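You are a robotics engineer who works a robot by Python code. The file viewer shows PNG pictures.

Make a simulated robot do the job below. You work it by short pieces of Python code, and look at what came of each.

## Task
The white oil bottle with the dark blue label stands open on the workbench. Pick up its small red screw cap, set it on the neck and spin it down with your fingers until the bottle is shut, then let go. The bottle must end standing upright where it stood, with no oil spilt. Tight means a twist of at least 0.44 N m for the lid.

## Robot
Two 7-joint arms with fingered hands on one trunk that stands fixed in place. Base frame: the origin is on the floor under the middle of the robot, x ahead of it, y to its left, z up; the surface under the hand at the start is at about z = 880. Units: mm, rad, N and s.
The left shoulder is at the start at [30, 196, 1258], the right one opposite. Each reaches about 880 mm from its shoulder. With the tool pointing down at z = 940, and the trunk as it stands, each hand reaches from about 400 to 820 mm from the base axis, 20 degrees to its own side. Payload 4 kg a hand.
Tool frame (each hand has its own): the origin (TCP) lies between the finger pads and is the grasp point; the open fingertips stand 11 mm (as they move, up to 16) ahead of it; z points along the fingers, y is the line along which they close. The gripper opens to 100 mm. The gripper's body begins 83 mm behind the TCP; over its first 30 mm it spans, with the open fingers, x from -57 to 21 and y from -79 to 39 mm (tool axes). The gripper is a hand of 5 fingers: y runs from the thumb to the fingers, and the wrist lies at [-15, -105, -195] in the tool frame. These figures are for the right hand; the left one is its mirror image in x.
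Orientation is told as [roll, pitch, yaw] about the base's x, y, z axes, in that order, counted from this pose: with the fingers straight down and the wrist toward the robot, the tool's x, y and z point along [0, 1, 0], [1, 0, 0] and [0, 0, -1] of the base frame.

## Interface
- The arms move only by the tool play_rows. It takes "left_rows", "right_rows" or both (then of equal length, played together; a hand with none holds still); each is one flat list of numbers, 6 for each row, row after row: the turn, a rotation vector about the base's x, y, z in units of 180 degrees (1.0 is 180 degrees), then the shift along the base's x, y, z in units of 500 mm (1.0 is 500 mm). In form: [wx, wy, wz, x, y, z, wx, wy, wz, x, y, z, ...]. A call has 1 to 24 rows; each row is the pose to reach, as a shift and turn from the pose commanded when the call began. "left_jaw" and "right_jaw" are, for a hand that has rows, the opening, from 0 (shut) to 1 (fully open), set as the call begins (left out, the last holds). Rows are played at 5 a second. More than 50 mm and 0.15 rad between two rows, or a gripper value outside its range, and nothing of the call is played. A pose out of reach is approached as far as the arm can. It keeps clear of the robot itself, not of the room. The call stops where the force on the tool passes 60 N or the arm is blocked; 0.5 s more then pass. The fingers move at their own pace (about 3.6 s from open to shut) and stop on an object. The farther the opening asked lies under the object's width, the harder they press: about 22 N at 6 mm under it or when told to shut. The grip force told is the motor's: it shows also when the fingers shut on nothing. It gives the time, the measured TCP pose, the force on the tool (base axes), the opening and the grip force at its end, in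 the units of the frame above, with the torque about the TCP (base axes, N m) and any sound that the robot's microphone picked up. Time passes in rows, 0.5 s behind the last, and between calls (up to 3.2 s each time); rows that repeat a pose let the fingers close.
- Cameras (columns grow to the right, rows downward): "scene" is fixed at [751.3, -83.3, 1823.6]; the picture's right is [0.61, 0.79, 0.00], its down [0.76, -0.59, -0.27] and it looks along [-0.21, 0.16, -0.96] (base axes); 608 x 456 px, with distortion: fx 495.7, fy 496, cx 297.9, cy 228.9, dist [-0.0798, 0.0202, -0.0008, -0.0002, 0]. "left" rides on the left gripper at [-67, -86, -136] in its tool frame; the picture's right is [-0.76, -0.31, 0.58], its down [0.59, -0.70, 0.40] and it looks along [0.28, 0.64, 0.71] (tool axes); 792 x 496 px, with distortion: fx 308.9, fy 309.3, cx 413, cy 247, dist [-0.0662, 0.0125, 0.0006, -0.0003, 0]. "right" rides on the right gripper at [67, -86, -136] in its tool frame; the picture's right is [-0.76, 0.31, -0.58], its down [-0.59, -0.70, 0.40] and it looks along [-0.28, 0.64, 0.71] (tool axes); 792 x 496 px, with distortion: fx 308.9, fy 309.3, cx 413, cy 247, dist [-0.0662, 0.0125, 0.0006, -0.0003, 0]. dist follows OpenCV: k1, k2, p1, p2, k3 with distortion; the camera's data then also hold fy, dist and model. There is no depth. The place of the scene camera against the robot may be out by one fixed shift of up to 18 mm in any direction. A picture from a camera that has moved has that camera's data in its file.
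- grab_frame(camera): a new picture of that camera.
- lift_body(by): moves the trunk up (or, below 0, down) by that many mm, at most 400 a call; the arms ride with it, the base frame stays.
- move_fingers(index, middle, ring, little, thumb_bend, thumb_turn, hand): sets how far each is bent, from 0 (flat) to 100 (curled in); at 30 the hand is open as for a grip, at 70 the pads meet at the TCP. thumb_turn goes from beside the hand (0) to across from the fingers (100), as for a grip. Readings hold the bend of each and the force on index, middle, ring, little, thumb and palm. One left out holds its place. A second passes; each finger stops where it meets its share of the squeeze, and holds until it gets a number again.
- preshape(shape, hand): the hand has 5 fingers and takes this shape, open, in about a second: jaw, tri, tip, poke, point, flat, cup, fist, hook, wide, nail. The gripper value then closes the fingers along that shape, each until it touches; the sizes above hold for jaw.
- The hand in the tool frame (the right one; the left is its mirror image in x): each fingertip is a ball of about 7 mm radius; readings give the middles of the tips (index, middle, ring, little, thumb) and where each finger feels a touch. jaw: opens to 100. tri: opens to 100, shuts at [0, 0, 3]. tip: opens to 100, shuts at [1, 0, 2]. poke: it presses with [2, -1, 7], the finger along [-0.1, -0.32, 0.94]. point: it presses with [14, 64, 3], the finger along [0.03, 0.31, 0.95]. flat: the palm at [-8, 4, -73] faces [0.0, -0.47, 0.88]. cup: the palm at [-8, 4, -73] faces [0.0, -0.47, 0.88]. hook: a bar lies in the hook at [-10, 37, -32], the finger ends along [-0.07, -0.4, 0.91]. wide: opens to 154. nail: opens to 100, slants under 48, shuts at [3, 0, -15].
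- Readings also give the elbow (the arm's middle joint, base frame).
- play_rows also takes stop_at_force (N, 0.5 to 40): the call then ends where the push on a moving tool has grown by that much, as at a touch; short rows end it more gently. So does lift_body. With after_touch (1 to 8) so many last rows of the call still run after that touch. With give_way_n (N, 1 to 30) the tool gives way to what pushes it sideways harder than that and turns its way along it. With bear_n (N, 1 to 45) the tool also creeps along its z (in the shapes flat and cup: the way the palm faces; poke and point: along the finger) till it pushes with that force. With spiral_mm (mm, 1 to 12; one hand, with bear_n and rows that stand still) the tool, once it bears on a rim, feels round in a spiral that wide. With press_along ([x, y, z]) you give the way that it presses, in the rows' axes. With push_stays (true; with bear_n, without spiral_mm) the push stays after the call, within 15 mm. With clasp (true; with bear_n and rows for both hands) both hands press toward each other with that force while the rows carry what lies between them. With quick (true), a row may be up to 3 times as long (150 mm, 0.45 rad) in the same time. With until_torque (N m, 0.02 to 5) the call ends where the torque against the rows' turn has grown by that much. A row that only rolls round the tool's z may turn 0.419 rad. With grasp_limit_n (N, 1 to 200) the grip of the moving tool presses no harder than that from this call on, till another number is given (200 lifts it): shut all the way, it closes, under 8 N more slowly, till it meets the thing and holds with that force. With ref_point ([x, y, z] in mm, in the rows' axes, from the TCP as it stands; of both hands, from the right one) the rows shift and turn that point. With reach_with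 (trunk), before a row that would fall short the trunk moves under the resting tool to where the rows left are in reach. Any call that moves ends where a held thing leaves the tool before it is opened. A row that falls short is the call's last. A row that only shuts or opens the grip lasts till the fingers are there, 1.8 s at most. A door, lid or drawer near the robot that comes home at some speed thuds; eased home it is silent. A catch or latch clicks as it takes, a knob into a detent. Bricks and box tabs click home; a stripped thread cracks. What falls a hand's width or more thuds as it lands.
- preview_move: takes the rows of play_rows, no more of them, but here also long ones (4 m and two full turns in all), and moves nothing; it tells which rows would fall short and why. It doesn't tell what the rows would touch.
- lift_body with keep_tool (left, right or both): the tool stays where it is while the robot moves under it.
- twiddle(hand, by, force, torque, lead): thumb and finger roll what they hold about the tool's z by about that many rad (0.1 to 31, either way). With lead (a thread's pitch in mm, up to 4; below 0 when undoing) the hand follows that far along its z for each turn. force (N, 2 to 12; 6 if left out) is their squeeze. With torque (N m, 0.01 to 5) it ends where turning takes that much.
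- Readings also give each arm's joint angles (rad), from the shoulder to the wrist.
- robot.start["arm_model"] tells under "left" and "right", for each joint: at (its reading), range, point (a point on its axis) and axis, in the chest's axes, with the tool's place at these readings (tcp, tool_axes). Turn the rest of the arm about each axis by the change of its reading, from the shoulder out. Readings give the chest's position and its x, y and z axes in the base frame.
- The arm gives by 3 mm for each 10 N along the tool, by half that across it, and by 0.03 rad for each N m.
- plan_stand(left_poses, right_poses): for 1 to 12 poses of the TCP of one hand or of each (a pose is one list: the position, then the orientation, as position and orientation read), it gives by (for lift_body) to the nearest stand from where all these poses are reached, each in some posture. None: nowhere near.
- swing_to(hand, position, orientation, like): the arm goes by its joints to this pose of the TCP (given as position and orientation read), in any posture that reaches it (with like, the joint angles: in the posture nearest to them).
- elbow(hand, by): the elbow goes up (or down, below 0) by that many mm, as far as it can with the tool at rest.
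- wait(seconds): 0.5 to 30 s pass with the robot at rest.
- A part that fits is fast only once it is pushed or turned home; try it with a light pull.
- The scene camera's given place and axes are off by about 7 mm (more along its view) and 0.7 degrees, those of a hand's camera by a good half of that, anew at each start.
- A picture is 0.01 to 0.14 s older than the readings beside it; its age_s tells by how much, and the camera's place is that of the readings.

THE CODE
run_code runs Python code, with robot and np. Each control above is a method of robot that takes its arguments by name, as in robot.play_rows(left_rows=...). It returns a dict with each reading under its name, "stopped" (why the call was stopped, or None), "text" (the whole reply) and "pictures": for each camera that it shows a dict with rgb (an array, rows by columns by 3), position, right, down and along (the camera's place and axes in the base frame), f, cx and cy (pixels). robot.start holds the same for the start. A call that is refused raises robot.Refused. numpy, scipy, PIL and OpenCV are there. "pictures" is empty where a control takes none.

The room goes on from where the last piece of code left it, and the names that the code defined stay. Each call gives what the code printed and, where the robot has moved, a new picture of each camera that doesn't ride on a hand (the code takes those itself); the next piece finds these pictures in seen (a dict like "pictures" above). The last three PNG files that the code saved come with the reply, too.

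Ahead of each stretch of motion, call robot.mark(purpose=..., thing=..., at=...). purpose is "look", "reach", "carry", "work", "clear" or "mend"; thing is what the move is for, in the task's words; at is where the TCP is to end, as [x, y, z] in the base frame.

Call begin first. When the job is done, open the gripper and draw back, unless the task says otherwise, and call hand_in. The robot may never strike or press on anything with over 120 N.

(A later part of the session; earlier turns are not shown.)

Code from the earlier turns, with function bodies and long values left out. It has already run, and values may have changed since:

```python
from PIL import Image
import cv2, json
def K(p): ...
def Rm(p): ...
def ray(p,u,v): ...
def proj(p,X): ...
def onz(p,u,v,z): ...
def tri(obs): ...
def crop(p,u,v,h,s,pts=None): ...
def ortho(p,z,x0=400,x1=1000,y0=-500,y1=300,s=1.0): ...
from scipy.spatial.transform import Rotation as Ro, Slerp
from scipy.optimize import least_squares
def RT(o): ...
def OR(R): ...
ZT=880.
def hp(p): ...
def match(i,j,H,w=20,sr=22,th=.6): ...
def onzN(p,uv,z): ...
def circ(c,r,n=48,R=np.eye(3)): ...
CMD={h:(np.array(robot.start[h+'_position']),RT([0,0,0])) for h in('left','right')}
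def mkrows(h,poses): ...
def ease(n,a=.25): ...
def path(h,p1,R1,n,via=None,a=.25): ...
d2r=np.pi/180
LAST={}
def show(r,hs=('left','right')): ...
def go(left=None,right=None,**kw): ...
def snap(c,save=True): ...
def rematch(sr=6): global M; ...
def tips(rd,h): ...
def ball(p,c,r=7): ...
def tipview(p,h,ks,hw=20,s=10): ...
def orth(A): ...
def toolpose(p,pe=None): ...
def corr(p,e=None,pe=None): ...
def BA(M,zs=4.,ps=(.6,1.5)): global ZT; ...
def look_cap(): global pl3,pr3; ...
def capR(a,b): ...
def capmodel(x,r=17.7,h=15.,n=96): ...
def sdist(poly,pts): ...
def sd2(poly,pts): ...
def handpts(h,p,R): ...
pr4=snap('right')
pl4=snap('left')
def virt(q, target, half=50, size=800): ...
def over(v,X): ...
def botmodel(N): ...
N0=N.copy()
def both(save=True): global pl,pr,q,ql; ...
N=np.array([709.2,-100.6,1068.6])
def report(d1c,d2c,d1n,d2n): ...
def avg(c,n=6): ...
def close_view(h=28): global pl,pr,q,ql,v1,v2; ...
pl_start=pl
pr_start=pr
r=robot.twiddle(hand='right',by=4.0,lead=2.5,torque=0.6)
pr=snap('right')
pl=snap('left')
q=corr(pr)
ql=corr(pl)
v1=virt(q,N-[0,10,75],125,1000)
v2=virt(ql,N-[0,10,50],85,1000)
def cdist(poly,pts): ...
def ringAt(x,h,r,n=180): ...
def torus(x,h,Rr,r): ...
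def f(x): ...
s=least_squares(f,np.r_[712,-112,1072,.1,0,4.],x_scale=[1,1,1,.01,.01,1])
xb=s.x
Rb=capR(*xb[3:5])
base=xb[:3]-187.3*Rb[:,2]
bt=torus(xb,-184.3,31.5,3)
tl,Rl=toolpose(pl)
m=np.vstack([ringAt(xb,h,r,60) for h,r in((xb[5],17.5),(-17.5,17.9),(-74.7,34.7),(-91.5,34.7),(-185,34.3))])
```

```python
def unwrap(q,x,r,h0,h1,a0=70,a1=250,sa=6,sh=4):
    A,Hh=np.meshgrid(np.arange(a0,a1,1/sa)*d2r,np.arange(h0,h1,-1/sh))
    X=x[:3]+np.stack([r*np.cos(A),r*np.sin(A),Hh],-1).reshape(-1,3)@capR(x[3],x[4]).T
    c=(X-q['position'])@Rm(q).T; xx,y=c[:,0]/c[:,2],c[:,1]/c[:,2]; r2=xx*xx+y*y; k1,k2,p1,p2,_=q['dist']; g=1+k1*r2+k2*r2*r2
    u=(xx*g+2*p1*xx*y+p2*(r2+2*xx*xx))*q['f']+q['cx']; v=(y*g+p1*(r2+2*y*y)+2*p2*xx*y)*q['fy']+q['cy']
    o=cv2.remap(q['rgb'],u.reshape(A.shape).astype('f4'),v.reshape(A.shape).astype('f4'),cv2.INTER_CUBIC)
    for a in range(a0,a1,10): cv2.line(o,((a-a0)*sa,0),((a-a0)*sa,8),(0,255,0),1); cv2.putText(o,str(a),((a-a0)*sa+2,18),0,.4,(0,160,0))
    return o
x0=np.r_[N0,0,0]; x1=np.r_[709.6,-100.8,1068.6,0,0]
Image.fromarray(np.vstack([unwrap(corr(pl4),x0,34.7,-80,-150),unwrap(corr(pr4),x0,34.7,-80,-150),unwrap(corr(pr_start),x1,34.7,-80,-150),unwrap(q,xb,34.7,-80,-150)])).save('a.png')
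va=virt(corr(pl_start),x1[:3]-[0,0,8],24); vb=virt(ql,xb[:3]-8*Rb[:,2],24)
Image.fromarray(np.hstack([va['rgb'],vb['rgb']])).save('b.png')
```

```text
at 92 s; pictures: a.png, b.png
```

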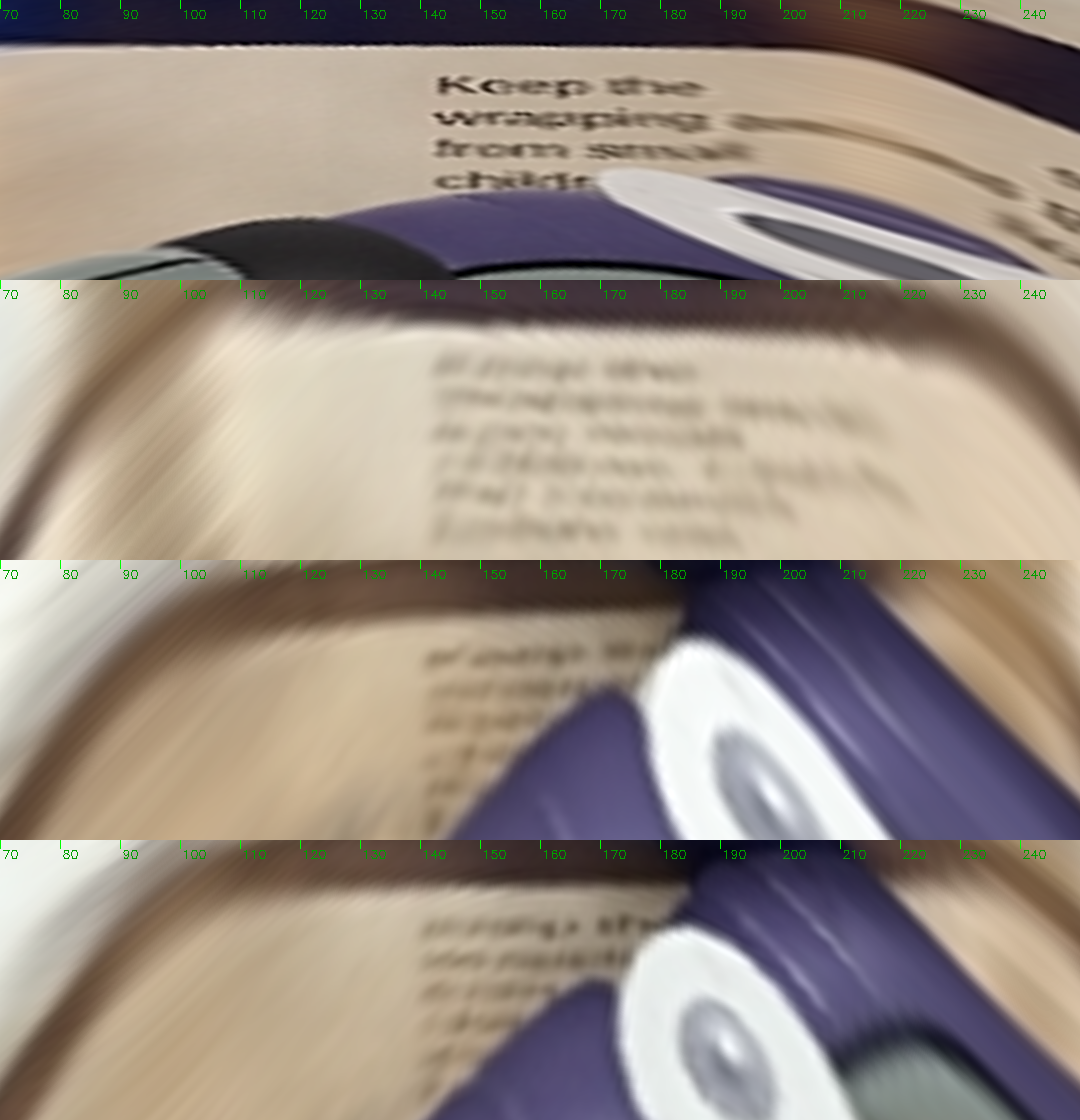

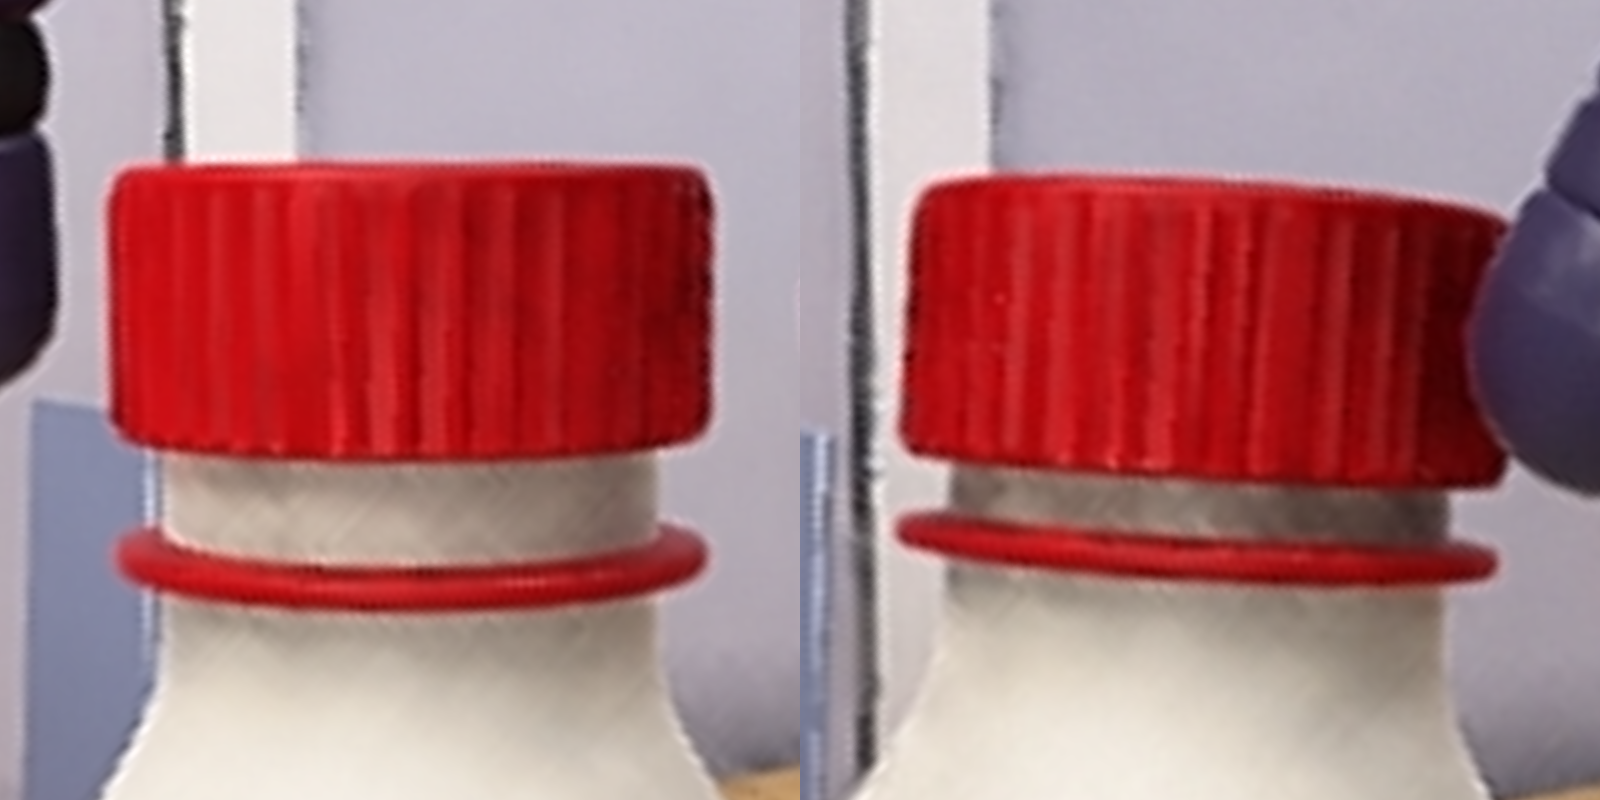

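```python
w=np.array([-xb[3],-xb[4],0]); pL1=CMD['left'][0]+[-3.2,6.0,-1.5]; RL1=Ro.from_rotvec(w).as_matrix()@CMD['left'][1]
Rr=RT([0,0,0.69]); CMD['right']=(np.array([710.5,-99.5,1068.]),Rr)
pR1=np.array([708.8,-97.5,1066.])
robot.mark(purpose='mend',thing='white oil bottle',at=[float(x) for x in pL1])
r=go(left=path('left',pL1,RL1,5,a=.4),right=path('right',pR1,Rr,5,a=.4))
N=np.array([708.5,-96.7,1068.6]); capT=np.array([0,0,-5.])
both()
```

```text
clock 93.6 stopped None
   left_position: [707.1, -98.8, 977.5]
   left_orientation: [-1.484, -0.002, 0.349]
   left_wrist_force: [-0.2, -0.7, -1.0]
   left_moment: [-0.01, -0.02, -0.01]
   left_finger_gap: 59.2
   left_finger_force: 19.7
   left_shape: jaw
   left_bend: [45.0, 45.0, 45.0, 40.0, 47.0, 100.0]
   left_finger forces: [13.0, 7.6, 3.2, 0.0, 23.8, 0.0]
   left_fingertips: [[-6.3, 39.5, 4.0], [9.6, 38.5, 4.1], [27.7, 39.6, 1.0], [43.2, 44.6, -15.6], [0.4, -37.9, 3.0]]
   left_touch: [[-5.1, 33.4, -6.0], [10.5, 34.5, 4.2], [27.3, 34.1, -0.3], -, [-0.1, -33.4, 2.6]]
   left_joint angles: [0.693, 0.052, -0.639, 1.061, 0.97, -0.106, 0.958]
   left_elbow: [260.8, 195.9, 1000.3]
   right_position: [710.4, -94.0, 1065.8]
   right_orientation: [0.002, -0.007, 0.69]
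   right_wrist_force: [0.0, -0.5, 0.4]
   right_moment: [0.01, 0.01, 0.01]
   right_finger_gap: 57.4
   right_finger_force: 0.0
   right_shape: tip
   right_bend: [48.0, 91.0, 94.0, 96.0, 48.0, 100.0]
   right_finger forces: [0.1, 0.0, 0.0, 0.1, 0.1, 0.1]
   right_fingertips: [[0.4, 31.7, 3.7], [-8.7, -12.1, -32.0], [-23.5, -16.5, -40.9], [-33.2, -16.0, -49.2], [0.0, -34.3, 3.5]]
   right_joint angles: [1.312, 0.351, -0.888, 1.011, 1.147, -1.241, -0.218]
   right_elbow: [350.6, -291.7, 1182.3]
   left joints allow a turn about the tool's z of: [0.0, -1.92]
   right joints allow a turn about the tool's z of: [1.92, -0.524]
   chest position: [10.9, 0.1, 1257.2]
at 94 s; pictures: scene, a.png, b.png
```

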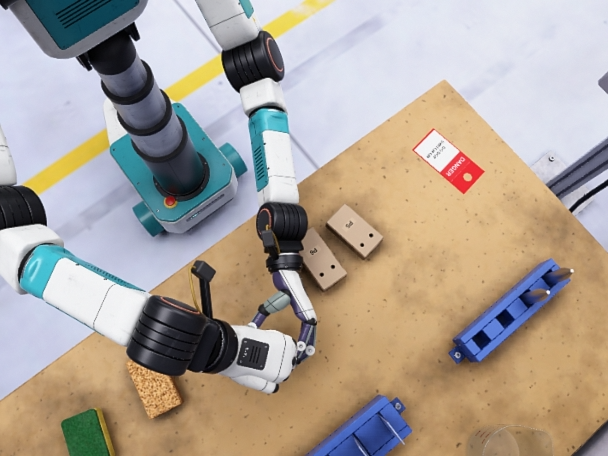

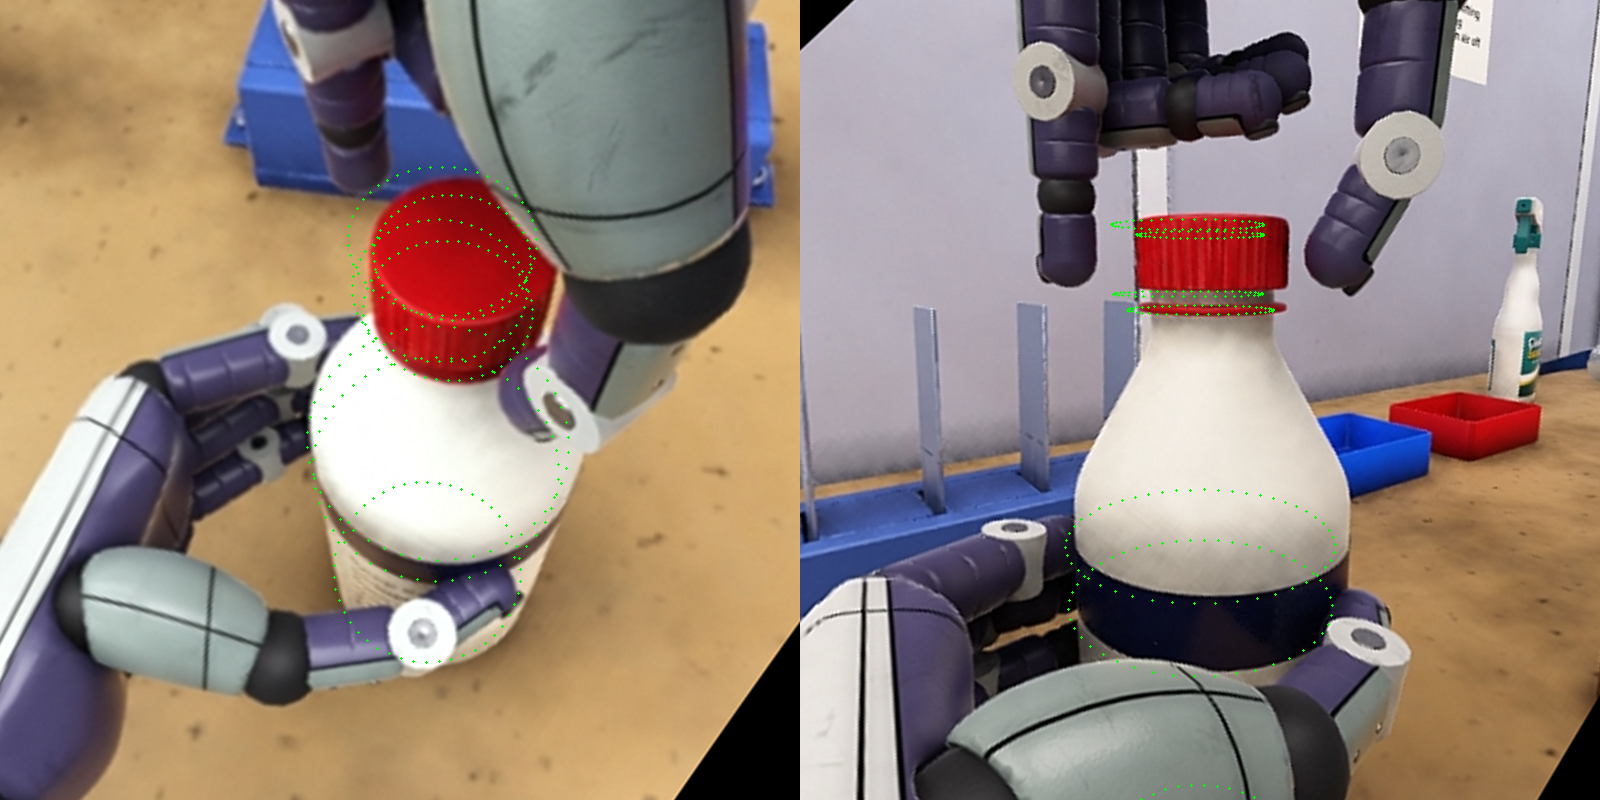

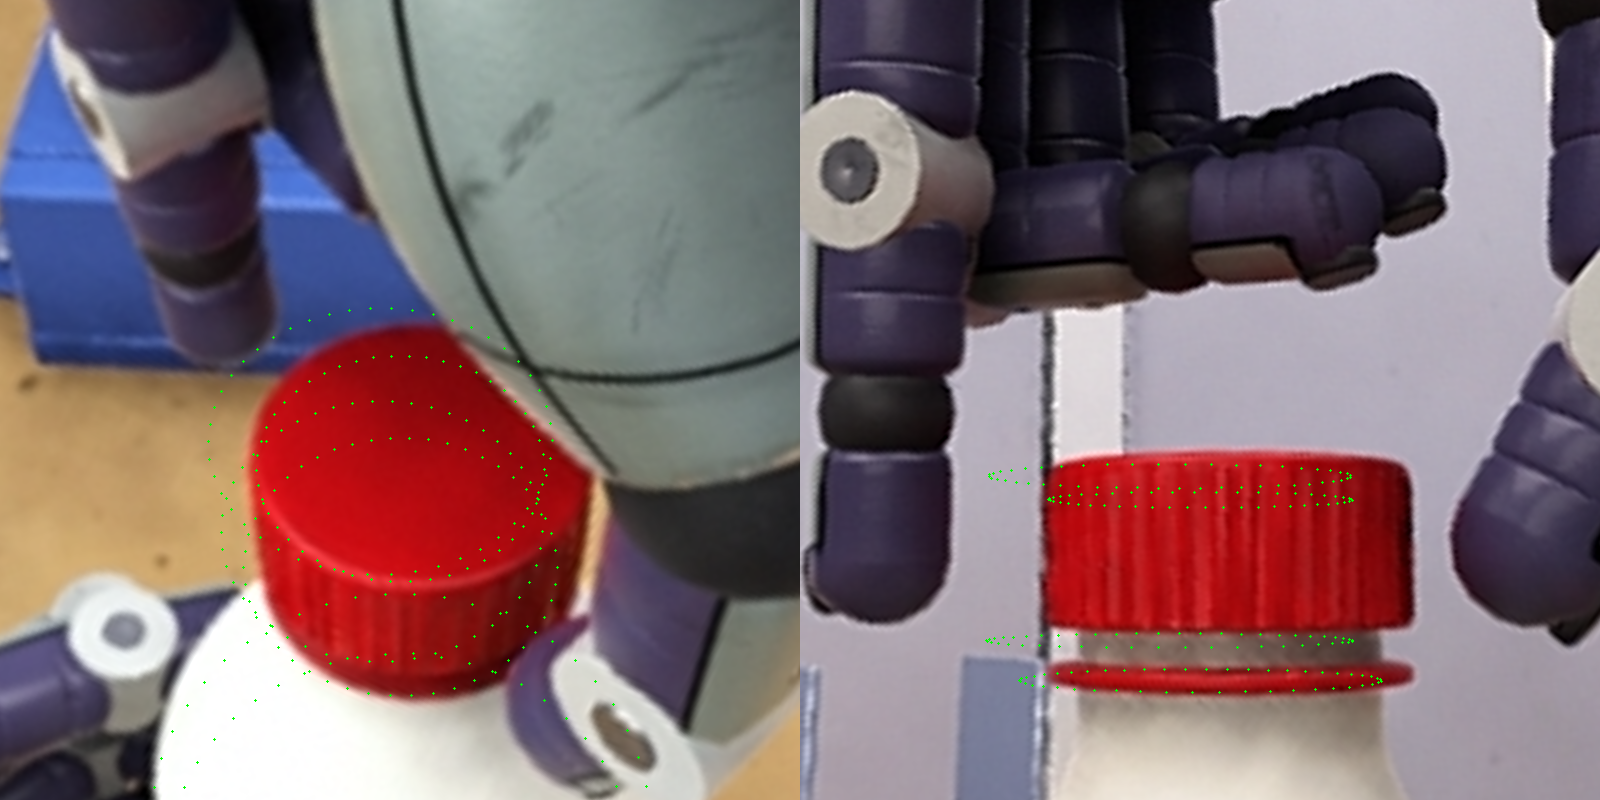

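```python
t,R=toolpose(pr); v1=virt(q,N+[0,0,10],40); v2=virt(ql,N+[0,0,10],40)
X=tri([(v1,422,451),(v2,429,462)]); print(X,X[0]-t)
d=X[0]-t; d[2]=1.5; d[:2]*=0.95
pR2=CMD['right'][0]+d; pL2=CMD['left'][0]+[0,0,-2.0]
robot.mark(purpose='work',thing='small red screw cap',at=[float(X[0][0]),float(X[0][1]),1067.5])
ps=path('right',pR2,Rr,2,a=.4)+[(pR2,Rr)]*7; pls=path('left',pL2,RL1,2,a=.4)+[(pL2,RL1)]*7
r=go(left=pls,right=ps,right_jaw=0.0)
N=np.array([X[0][0],X[0][1],1068.6]); both()
```

```text
(array([ 707.  ,  -99.1 , 1072.43]), [array([0. , 0.1, 0. ]), array([-0. , -0.1, -0. ])]) [-3.55 -4.66  6.52]
clock 95.9 stopped None
   left_position: [708.2, -99.2, 977.4]
   left_orientation: [-1.484, -0.002, 0.349]
   left_wrist_force: [1.9, 1.3, 1.7]
   left_mean force: [0.37, 0.69, 0.92]
   left_moment: [0.0, -0.01, -0.01]
   left_finger_gap: 59.2
   left_finger_force: 19.9
   left_shape: jaw
   left_bend: [45.0, 45.0, 45.0, 40.0, 47.0, 99.0]
   left_finger forces: [13.7, 7.8, 3.2, 0.0, 21.6, 0.0]
   left_fingertips: [[-6.3, 39.5, 4.0], [9.6, 38.5, 4.1], [27.7, 39.6, 1.0], [43.2, 44.6, -15.6], [-0.6, -38.4, 3.0]]
   left_touch: [[-6.0, 34.5, -6.8], [10.0, 34.4, 3.5], [27.4, 34.3, -0.4], -, [-1.0, -32.5, 2.7]]
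   left_joint angles: [0.698, 0.054, -0.648, 1.054, 0.977, -0.101, 0.958]
   left_elbow: [261.0, 198.5, 1003.8]
   right_position: [707.1, -100.6, 1068.9]
   right_orientation: [0.003, -0.006, 0.691]
   right_wrist_force: [-1.6, -1.1, 0.7]
   right_mean force: [-0.38, -0.23, 0.08]
   right_moment: [0.01, -0.01, -0.01]
   right_finger_gap: 31.3
   right_finger_force: 18.8
   right_shape: tip
   right_bend: [53.0, 93.0, 95.0, 97.0, 61.0, 100.0]
   right_finger forces: [10.1, 0.0, 0.0, 0.0, 11.8, 0.1]
   right_fingertips: [[0.7, 25.9, 4.0], [-9.1, -13.4, -35.0], [-23.0, -18.3, -43.7], [-33.1, -15.8, -52.5], [0.7, -17.8, 2.4]]
   right_touch: [[0.7, 21.7, 1.6], -, -, -, [0.1, -13.4, 1.3]]
   right_joint angles: [1.306, 0.37, -0.883, 1.044, 1.148, -1.251, -0.209]
   right_elbow: [352.3, -298.9, 1180.2]
   left joints allow a turn about the tool's z of: [0.0, -1.745]
   right joints allow a turn about the tool's z of: [1.92, -0.524]
   chest position: [10.9, 0.1, 1257.2]
at 96 s; pictures: scene, a.png, b.png
```

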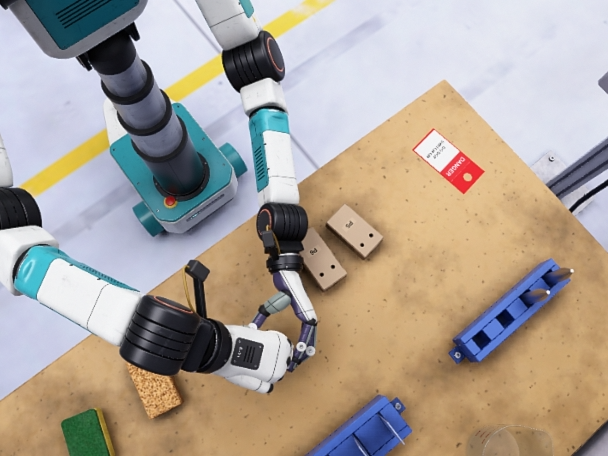

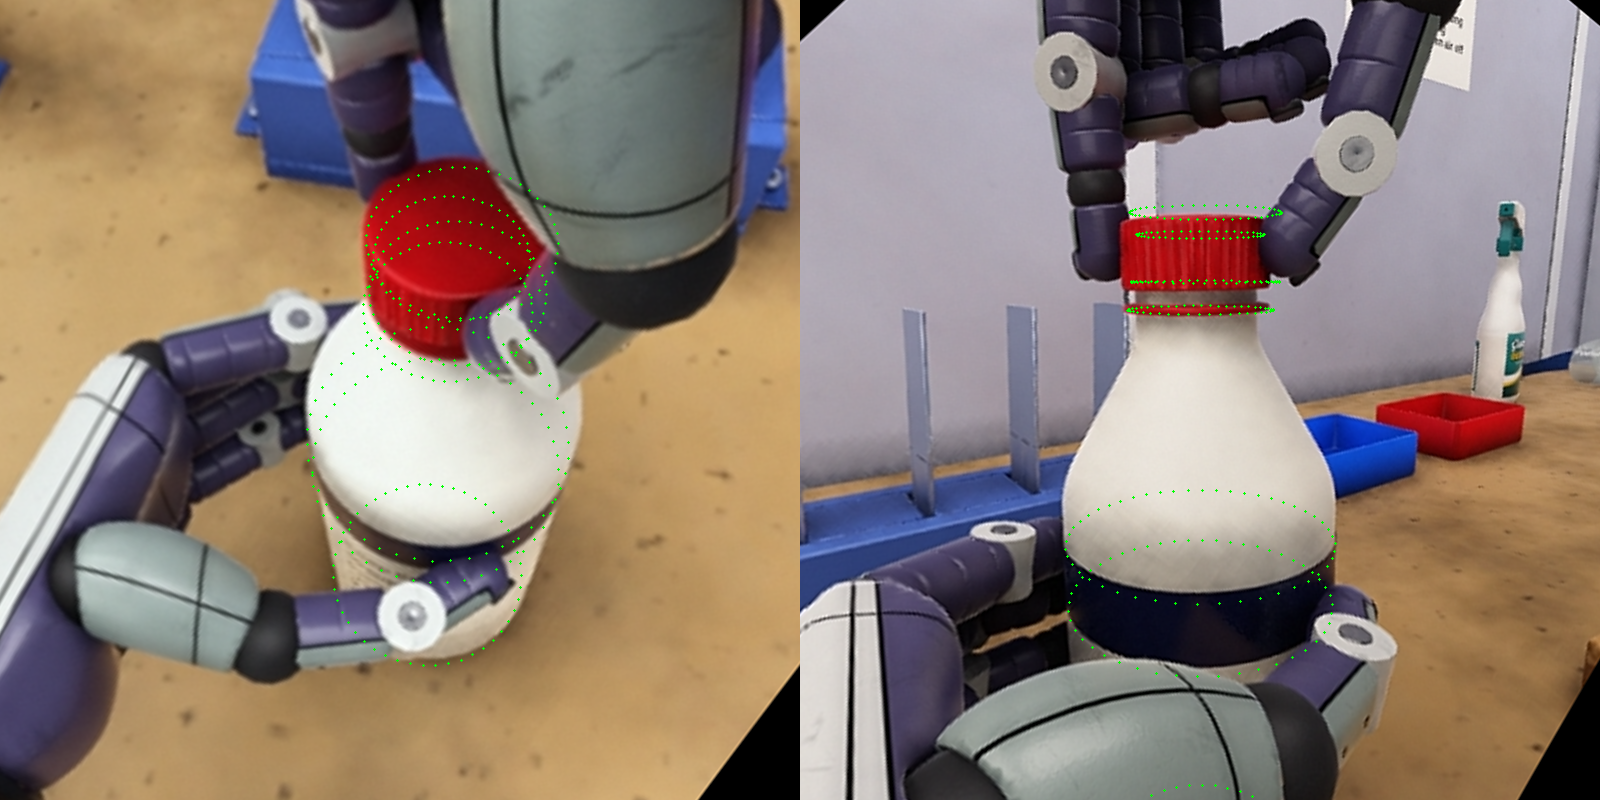

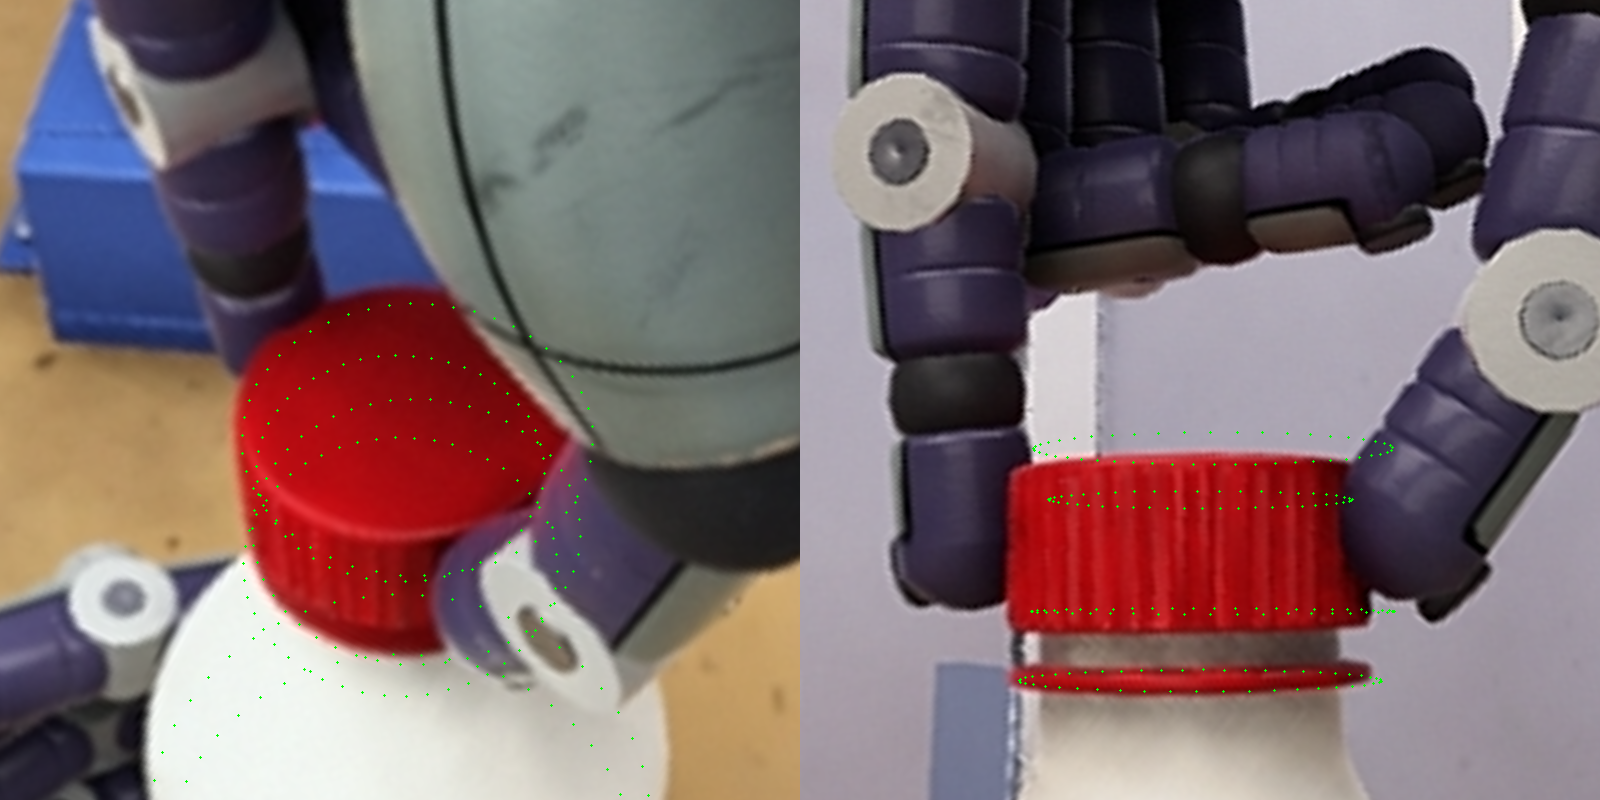

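```python
def twist(angs,cen,**kw):
    p0,Ra=CMD['right']; c=p0+Ra@cen
    ps=[]
    for a in angs:
        Rz=Ro.from_rotvec([0,0,-a]).as_matrix(); ps.append((c+Rz@(p0-c),Rz@Ra))
    r=go(right=ps,**kw)
    print({k:r[k] for k in r if k.startswith('left') and any(s in k for s in('position','force','moment'))})
    return r
pl_a=pl
r=twist([0.02,0.05,0.09,0.13,0.17,0.21,0.24],np.array([0.4,4,0]),until_torque=0.56,bear_n=4)
both()
```

```text
clock 97.6 stopped None
   right_position: [703.8, -99.2, 1067.5]
   right_orientation: [-0.004, -0.012, 0.453]
   right_wrist_force: [-3.3, -1.1, 4.3]
   right_moment: [-0.05, 0.08, 0.1]
   right_finger_gap: 30.2
   right_finger_force: 22.1
   right_shape: tip
   right_bend: [55.0, 100.0, 100.0, 100.0, 63.0, 100.0]
   right_finger forces: [20.6, 0.0, 0.0, 0.0, 23.0, 0.0]
   right_fingertips: [[3.9, 24.7, 3.5], [-7.4, -15.1, -48.9], [-23.3, -19.2, -55.3], [-32.2, -17.2, -62.8], [-1.9, -17.0, 2.0]]
   right_touch: [[3.4, 22.1, 2.3], -, -, -, [-2.8, -11.4, 1.9]]
   right_joint angles: [1.281, 0.389, -0.913, 1.164, 0.976, -1.253, 0.127]
   right_elbow: [347.1, -300.9, 1171.4]
   right joints allow a turn about the tool's z of: [1.745, -0.873]
   chest position: [10.2, -0.1, 1259.1]
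{'left_position': [707.8, -99.2, 977.5], 'left_wrist_force': [3.9, 0.9, 1.2], 'left_moment': [-0.02, -0.04, -0.1], 'left_finger_force': 20.1, 'left_finger forces': [14.0, 7.9, 3.7, 0.0, 21.6, 0.1]}
at 98 s; pictures: scene, a.png, b.png
```

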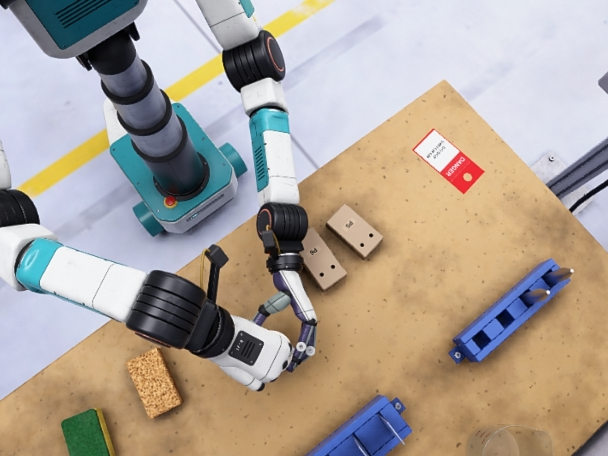

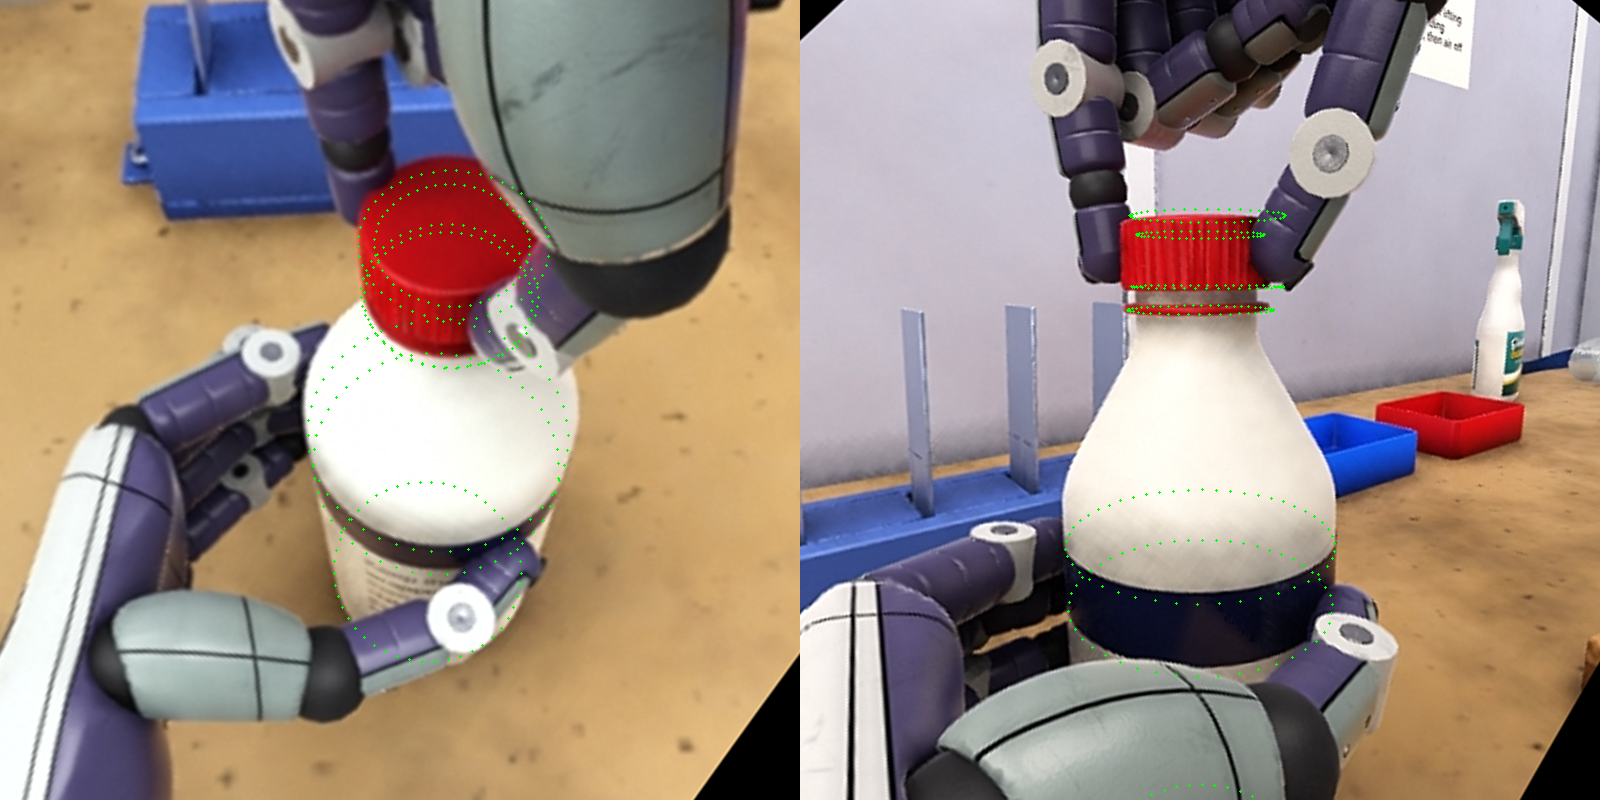

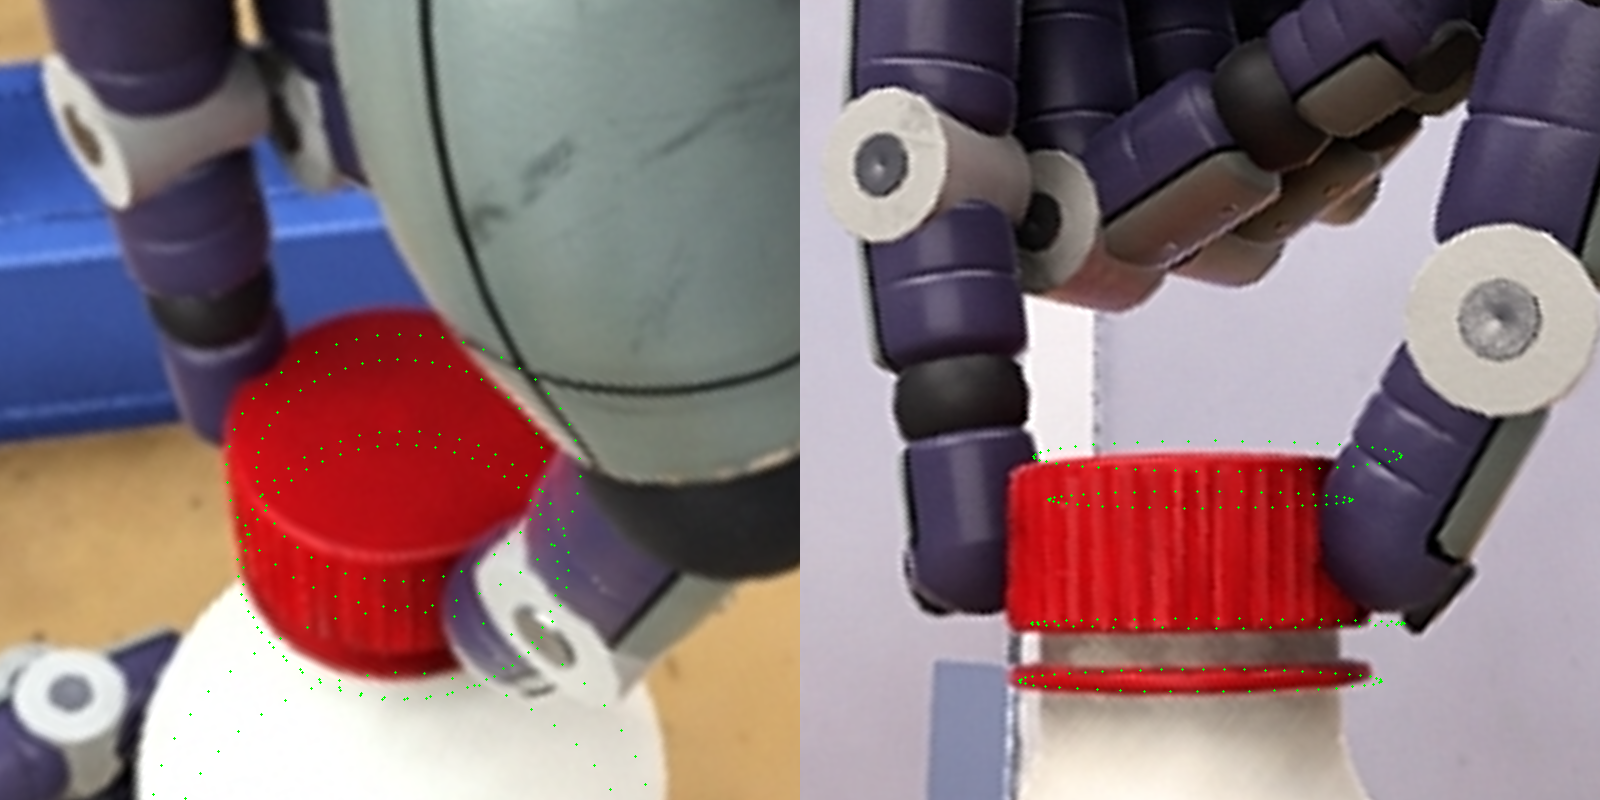

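```python
RIB=[pl_a,pl]
r=twist([0.03,0.08,0.13,0.18,0.23,0.28,0.32],np.array([0.4,4,0]),until_torque=0.46,bear_n=4)
both(); RIB.append(pl)
def ribs():
    x=np.r_[709.5,-99.2,1068.6,0,0]; out=[]
    for p in RIB:
        p2=dict(p); p2['tp0']=pl_a['tp0']; o=unwrap(corr(p2),x,18.1,6,-22,80,210,10,6); out.append(o)
    Image.fromarray(np.vstack(out)).save('c.png')
ribs()
```

```text
clock 100.3 stopped stopped in row 6 (right hand): the held thing left the tool; the commanded pose is now the measured one
   right_position: [706.7, -95.4, 1066.3]
   right_orientation: [0.0, -0.016, 0.22]
   right_wrist_force: [0.5, 0.4, -0.5]
   right_moment: [-0.01, 0.0, -0.01]
   right_finger_gap: 17.7
   right_finger_force: 21.9
   right_shape: tip
   right_bend: [71.0, 100.0, 100.0, 100.0, 80.0, 93.0]
   right_finger forces: [0.0, 0.0, 0.0, 0.0, 0.0, 0.0]
   right_fingertips: [[9.9, 6.2, 2.6], [-7.4, -15.1, -48.9], [-23.3, -19.2, -55.3], [-32.2, -17.2, -62.8], [19.8, 8.8, -7.2]]
   right_joint angles: [1.274, 0.374, -0.937, 1.218, 0.806, -1.304, 0.429]
   right_elbow: [347.9, -297.8, 1169.0]
   right joints allow a turn about the tool's z of: [1.396, -1.047]
   chest position: [12.1, -1.7, 1258.2]
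   stopped in row 6 (right hand): the held thing left the tool; the commanded pose is now the measured one
{'left_position': [705.9, -102.6, 980.3], 'left_wrist_force': [0.5, 0.5, -0.4], 'left_moment': [0.06, -0.09, 0.03], 'left_finger_force': 19.9, 'left_finger forces': [11.8, 7.6, 3.2, 0.0, 21.9, 0.0]}
at 101 s; pictures: scene, a.png, b.png, c.png
```

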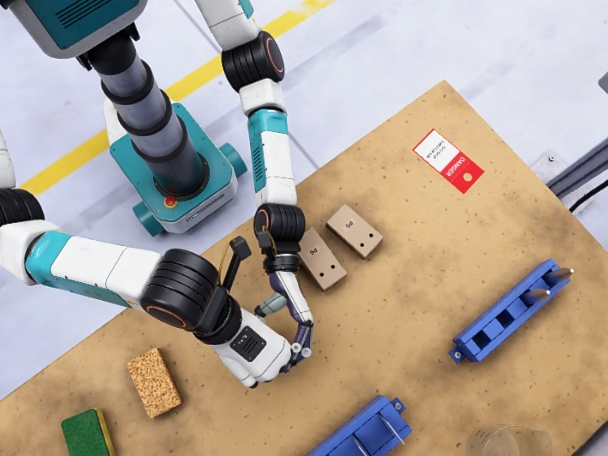

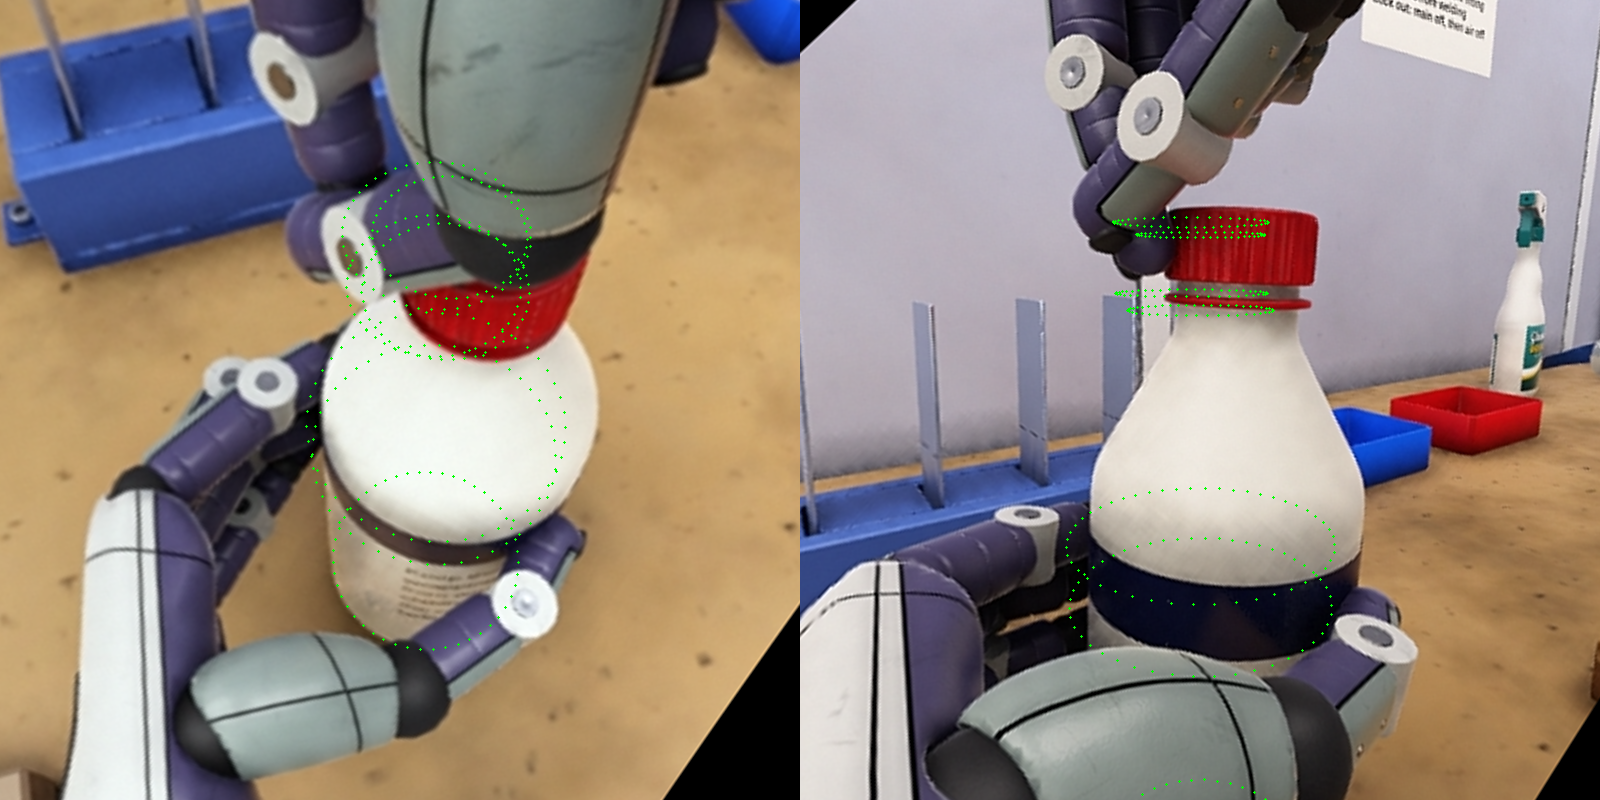

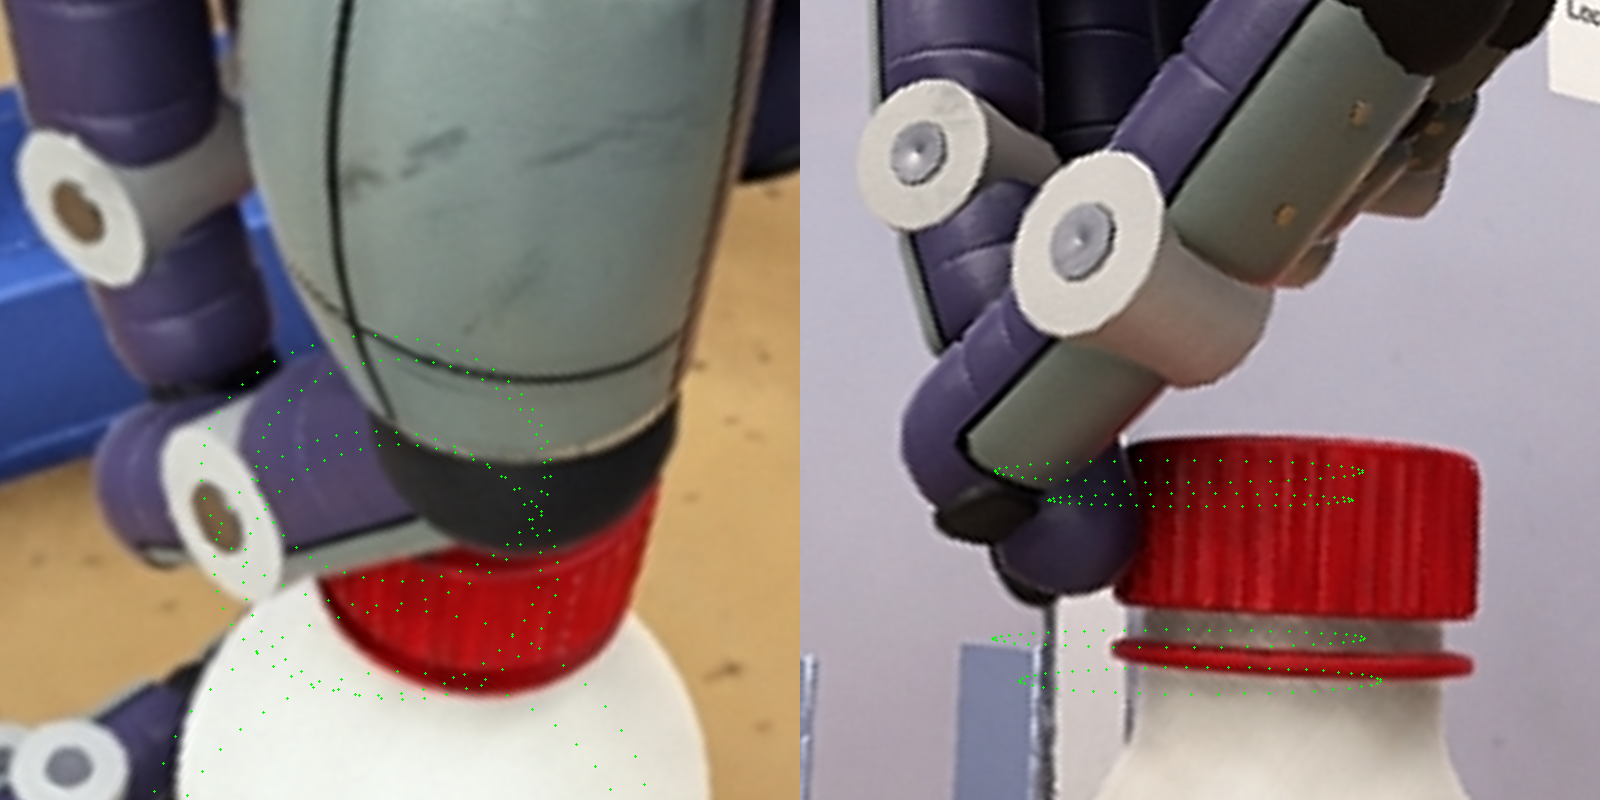

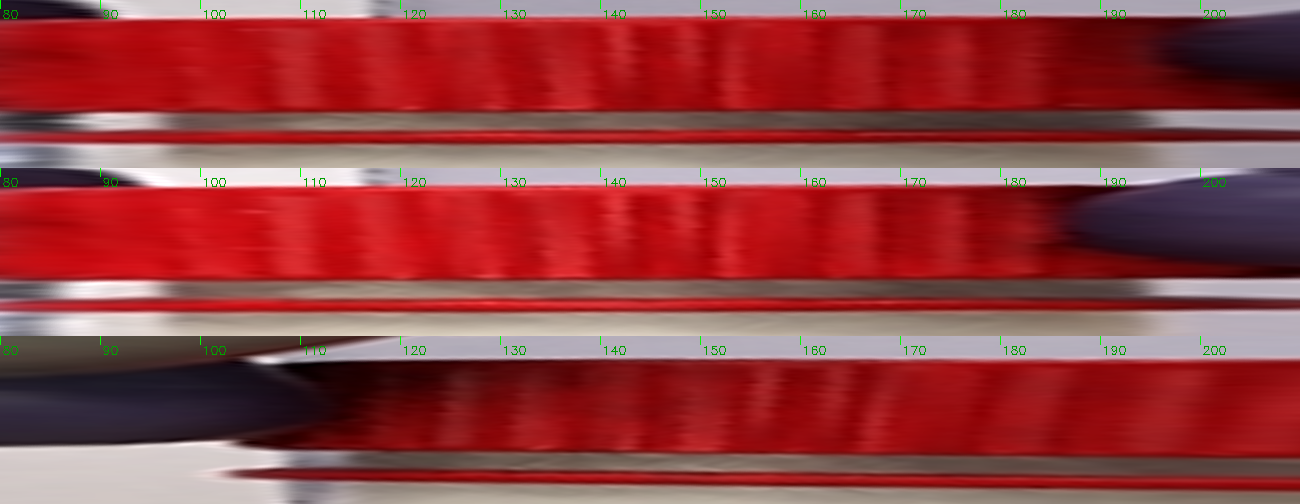

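```python
CMD['right']=(np.array(r['right_position']),RT(r['right_orientation']))
p=CMD['right'][0]+[0,3,27]
robot.mark(purpose='mend',thing='small red screw cap',at=[float(x) for x in p])
Ra=CMD['right'][1]; Rr=RT([0,0,0.62]); p0=CMD['right'][0]; w=Ro.from_matrix(Rr@Ra.T).as_rotvec()
ps=[(p0+[0,y,z],Ro.from_rotvec(w*s).as_matrix()@Ra) for y,z,s in[(1.5,3,0),(3,11,.04),(3.5,20,.22),(3,25,.52),(3,27,.82),(3,27,1)]]
r=go(right=ps)
r=robot.preshape(shape='tri',hand='right'); LAST['r']=r; show(r)
pr=snap('right',False); pl=snap('left'); q=corr(pr); ql=corr(pl)
v1=virt(q,N-[0,10,75],110,1000); v2=virt(ql,N-[0,10,50],85,1000)
Image.fromarray(np.hstack([v1['rgb'],v2['rgb']])).save('a.png')
```

```text
clock 102.5 stopped None
   right_position: [707.4, -93.6, 1093.0]
   right_orientation: [0.003, 0.001, 0.618]
   right_wrist_force: [-0.3, 0.3, 0.5]
   right_moment: [-0.01, -0.01, 0.02]
   right_finger_gap: 2.1
   right_finger_force: 2.9
   right_shape: tip
   right_bend: [70.0, 92.0, 94.0, 96.0, 70.0, 100.0]
   right_finger forces: [0.0, 0.0, 0.2, 0.0, 0.0, 0.0]
   right_fingertips: [[2.4, 7.8, 2.5], [-8.7, -11.9, -32.4], [-23.1, -17.1, -40.9], [-32.7, -16.4, -49.0], [1.5, -4.8, 3.2]]
   right_joint angles: [1.335, 0.351, -0.869, 1.065, 1.087, -1.297, -0.099]
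   right_elbow: [355.9, -287.7, 1189.4]
   right joints allow a turn about the tool's z of: [1.745, -0.524]
   chest position: [12.4, -1.9, 1258.2]
clock 103.4 stopped None
   left_position: [705.6, -103.6, 979.7]
   left_orientation: [-1.485, -0.007, 0.34]
   left_wrist_force: [0.7, -0.1, -3.1]
   left_moment: [0.01, 0.0, -0.02]
   left_finger_gap: 59.4
   left_finger_force: 20.1
   left_shape: jaw
   left_bend: [45.0, 45.0, 46.0, 40.0, 47.0, 99.0]
   left_finger forces: [12.8, 6.7, 3.2, 0.1, 22.1, 0.0]
   left_fingertips: [[-4.5, 37.5, 4.2], [10.8, 38.6, 3.8], [28.9, 37.9, 1.1], [43.2, 44.6, -15.6], [-1.4, -38.4, 3.1]]
   left_touch: [[-6.3, 34.0, -5.9], [10.7, 33.3, 3.9], [27.3, 32.2, 0.1], -, [-0.3, -34.7, 2.5]]
   left_joint angles: [0.698, 0.054, -0.656, 1.063, 0.979, -0.099, 0.956]
   left_elbow: [264.9, 195.4, 1000.6]
   right_position: [707.4, -93.5, 1093.0]
   right_orientation: [0.003, 0.0, 0.618]
   right_wrist_force: [-0.6, 1.0, 0.7]
   right_moment: [-0.01, 0.0, 0.03]
   right_finger_gap: 94.2
   right_finger_force: 0.0
   right_shape: tri
   right_bend: [34.0, 36.0, 94.0, 97.0, 30.0, 100.0]
   right_finger forces: [0.0, 0.1, 0.0, 0.1, 0.0, 0.0]
   right_fingertips: [[8.5, 50.8, 1.4], [-10.3, 50.2, 4.2], [-24.3, -16.9, -40.9], [-33.1, -15.8, -49.6], [-0.5, -55.0, 3.7]]
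   right_joint angles: [1.335, 0.351, -0.869, 1.065, 1.087, -1.297, -0.096]
   right_elbow: [355.9, -287.7, 1189.4]
   chest position: [12.4, -1.9, 1258.2]
at 103 s; pictures: scene, left.png, a.png
```

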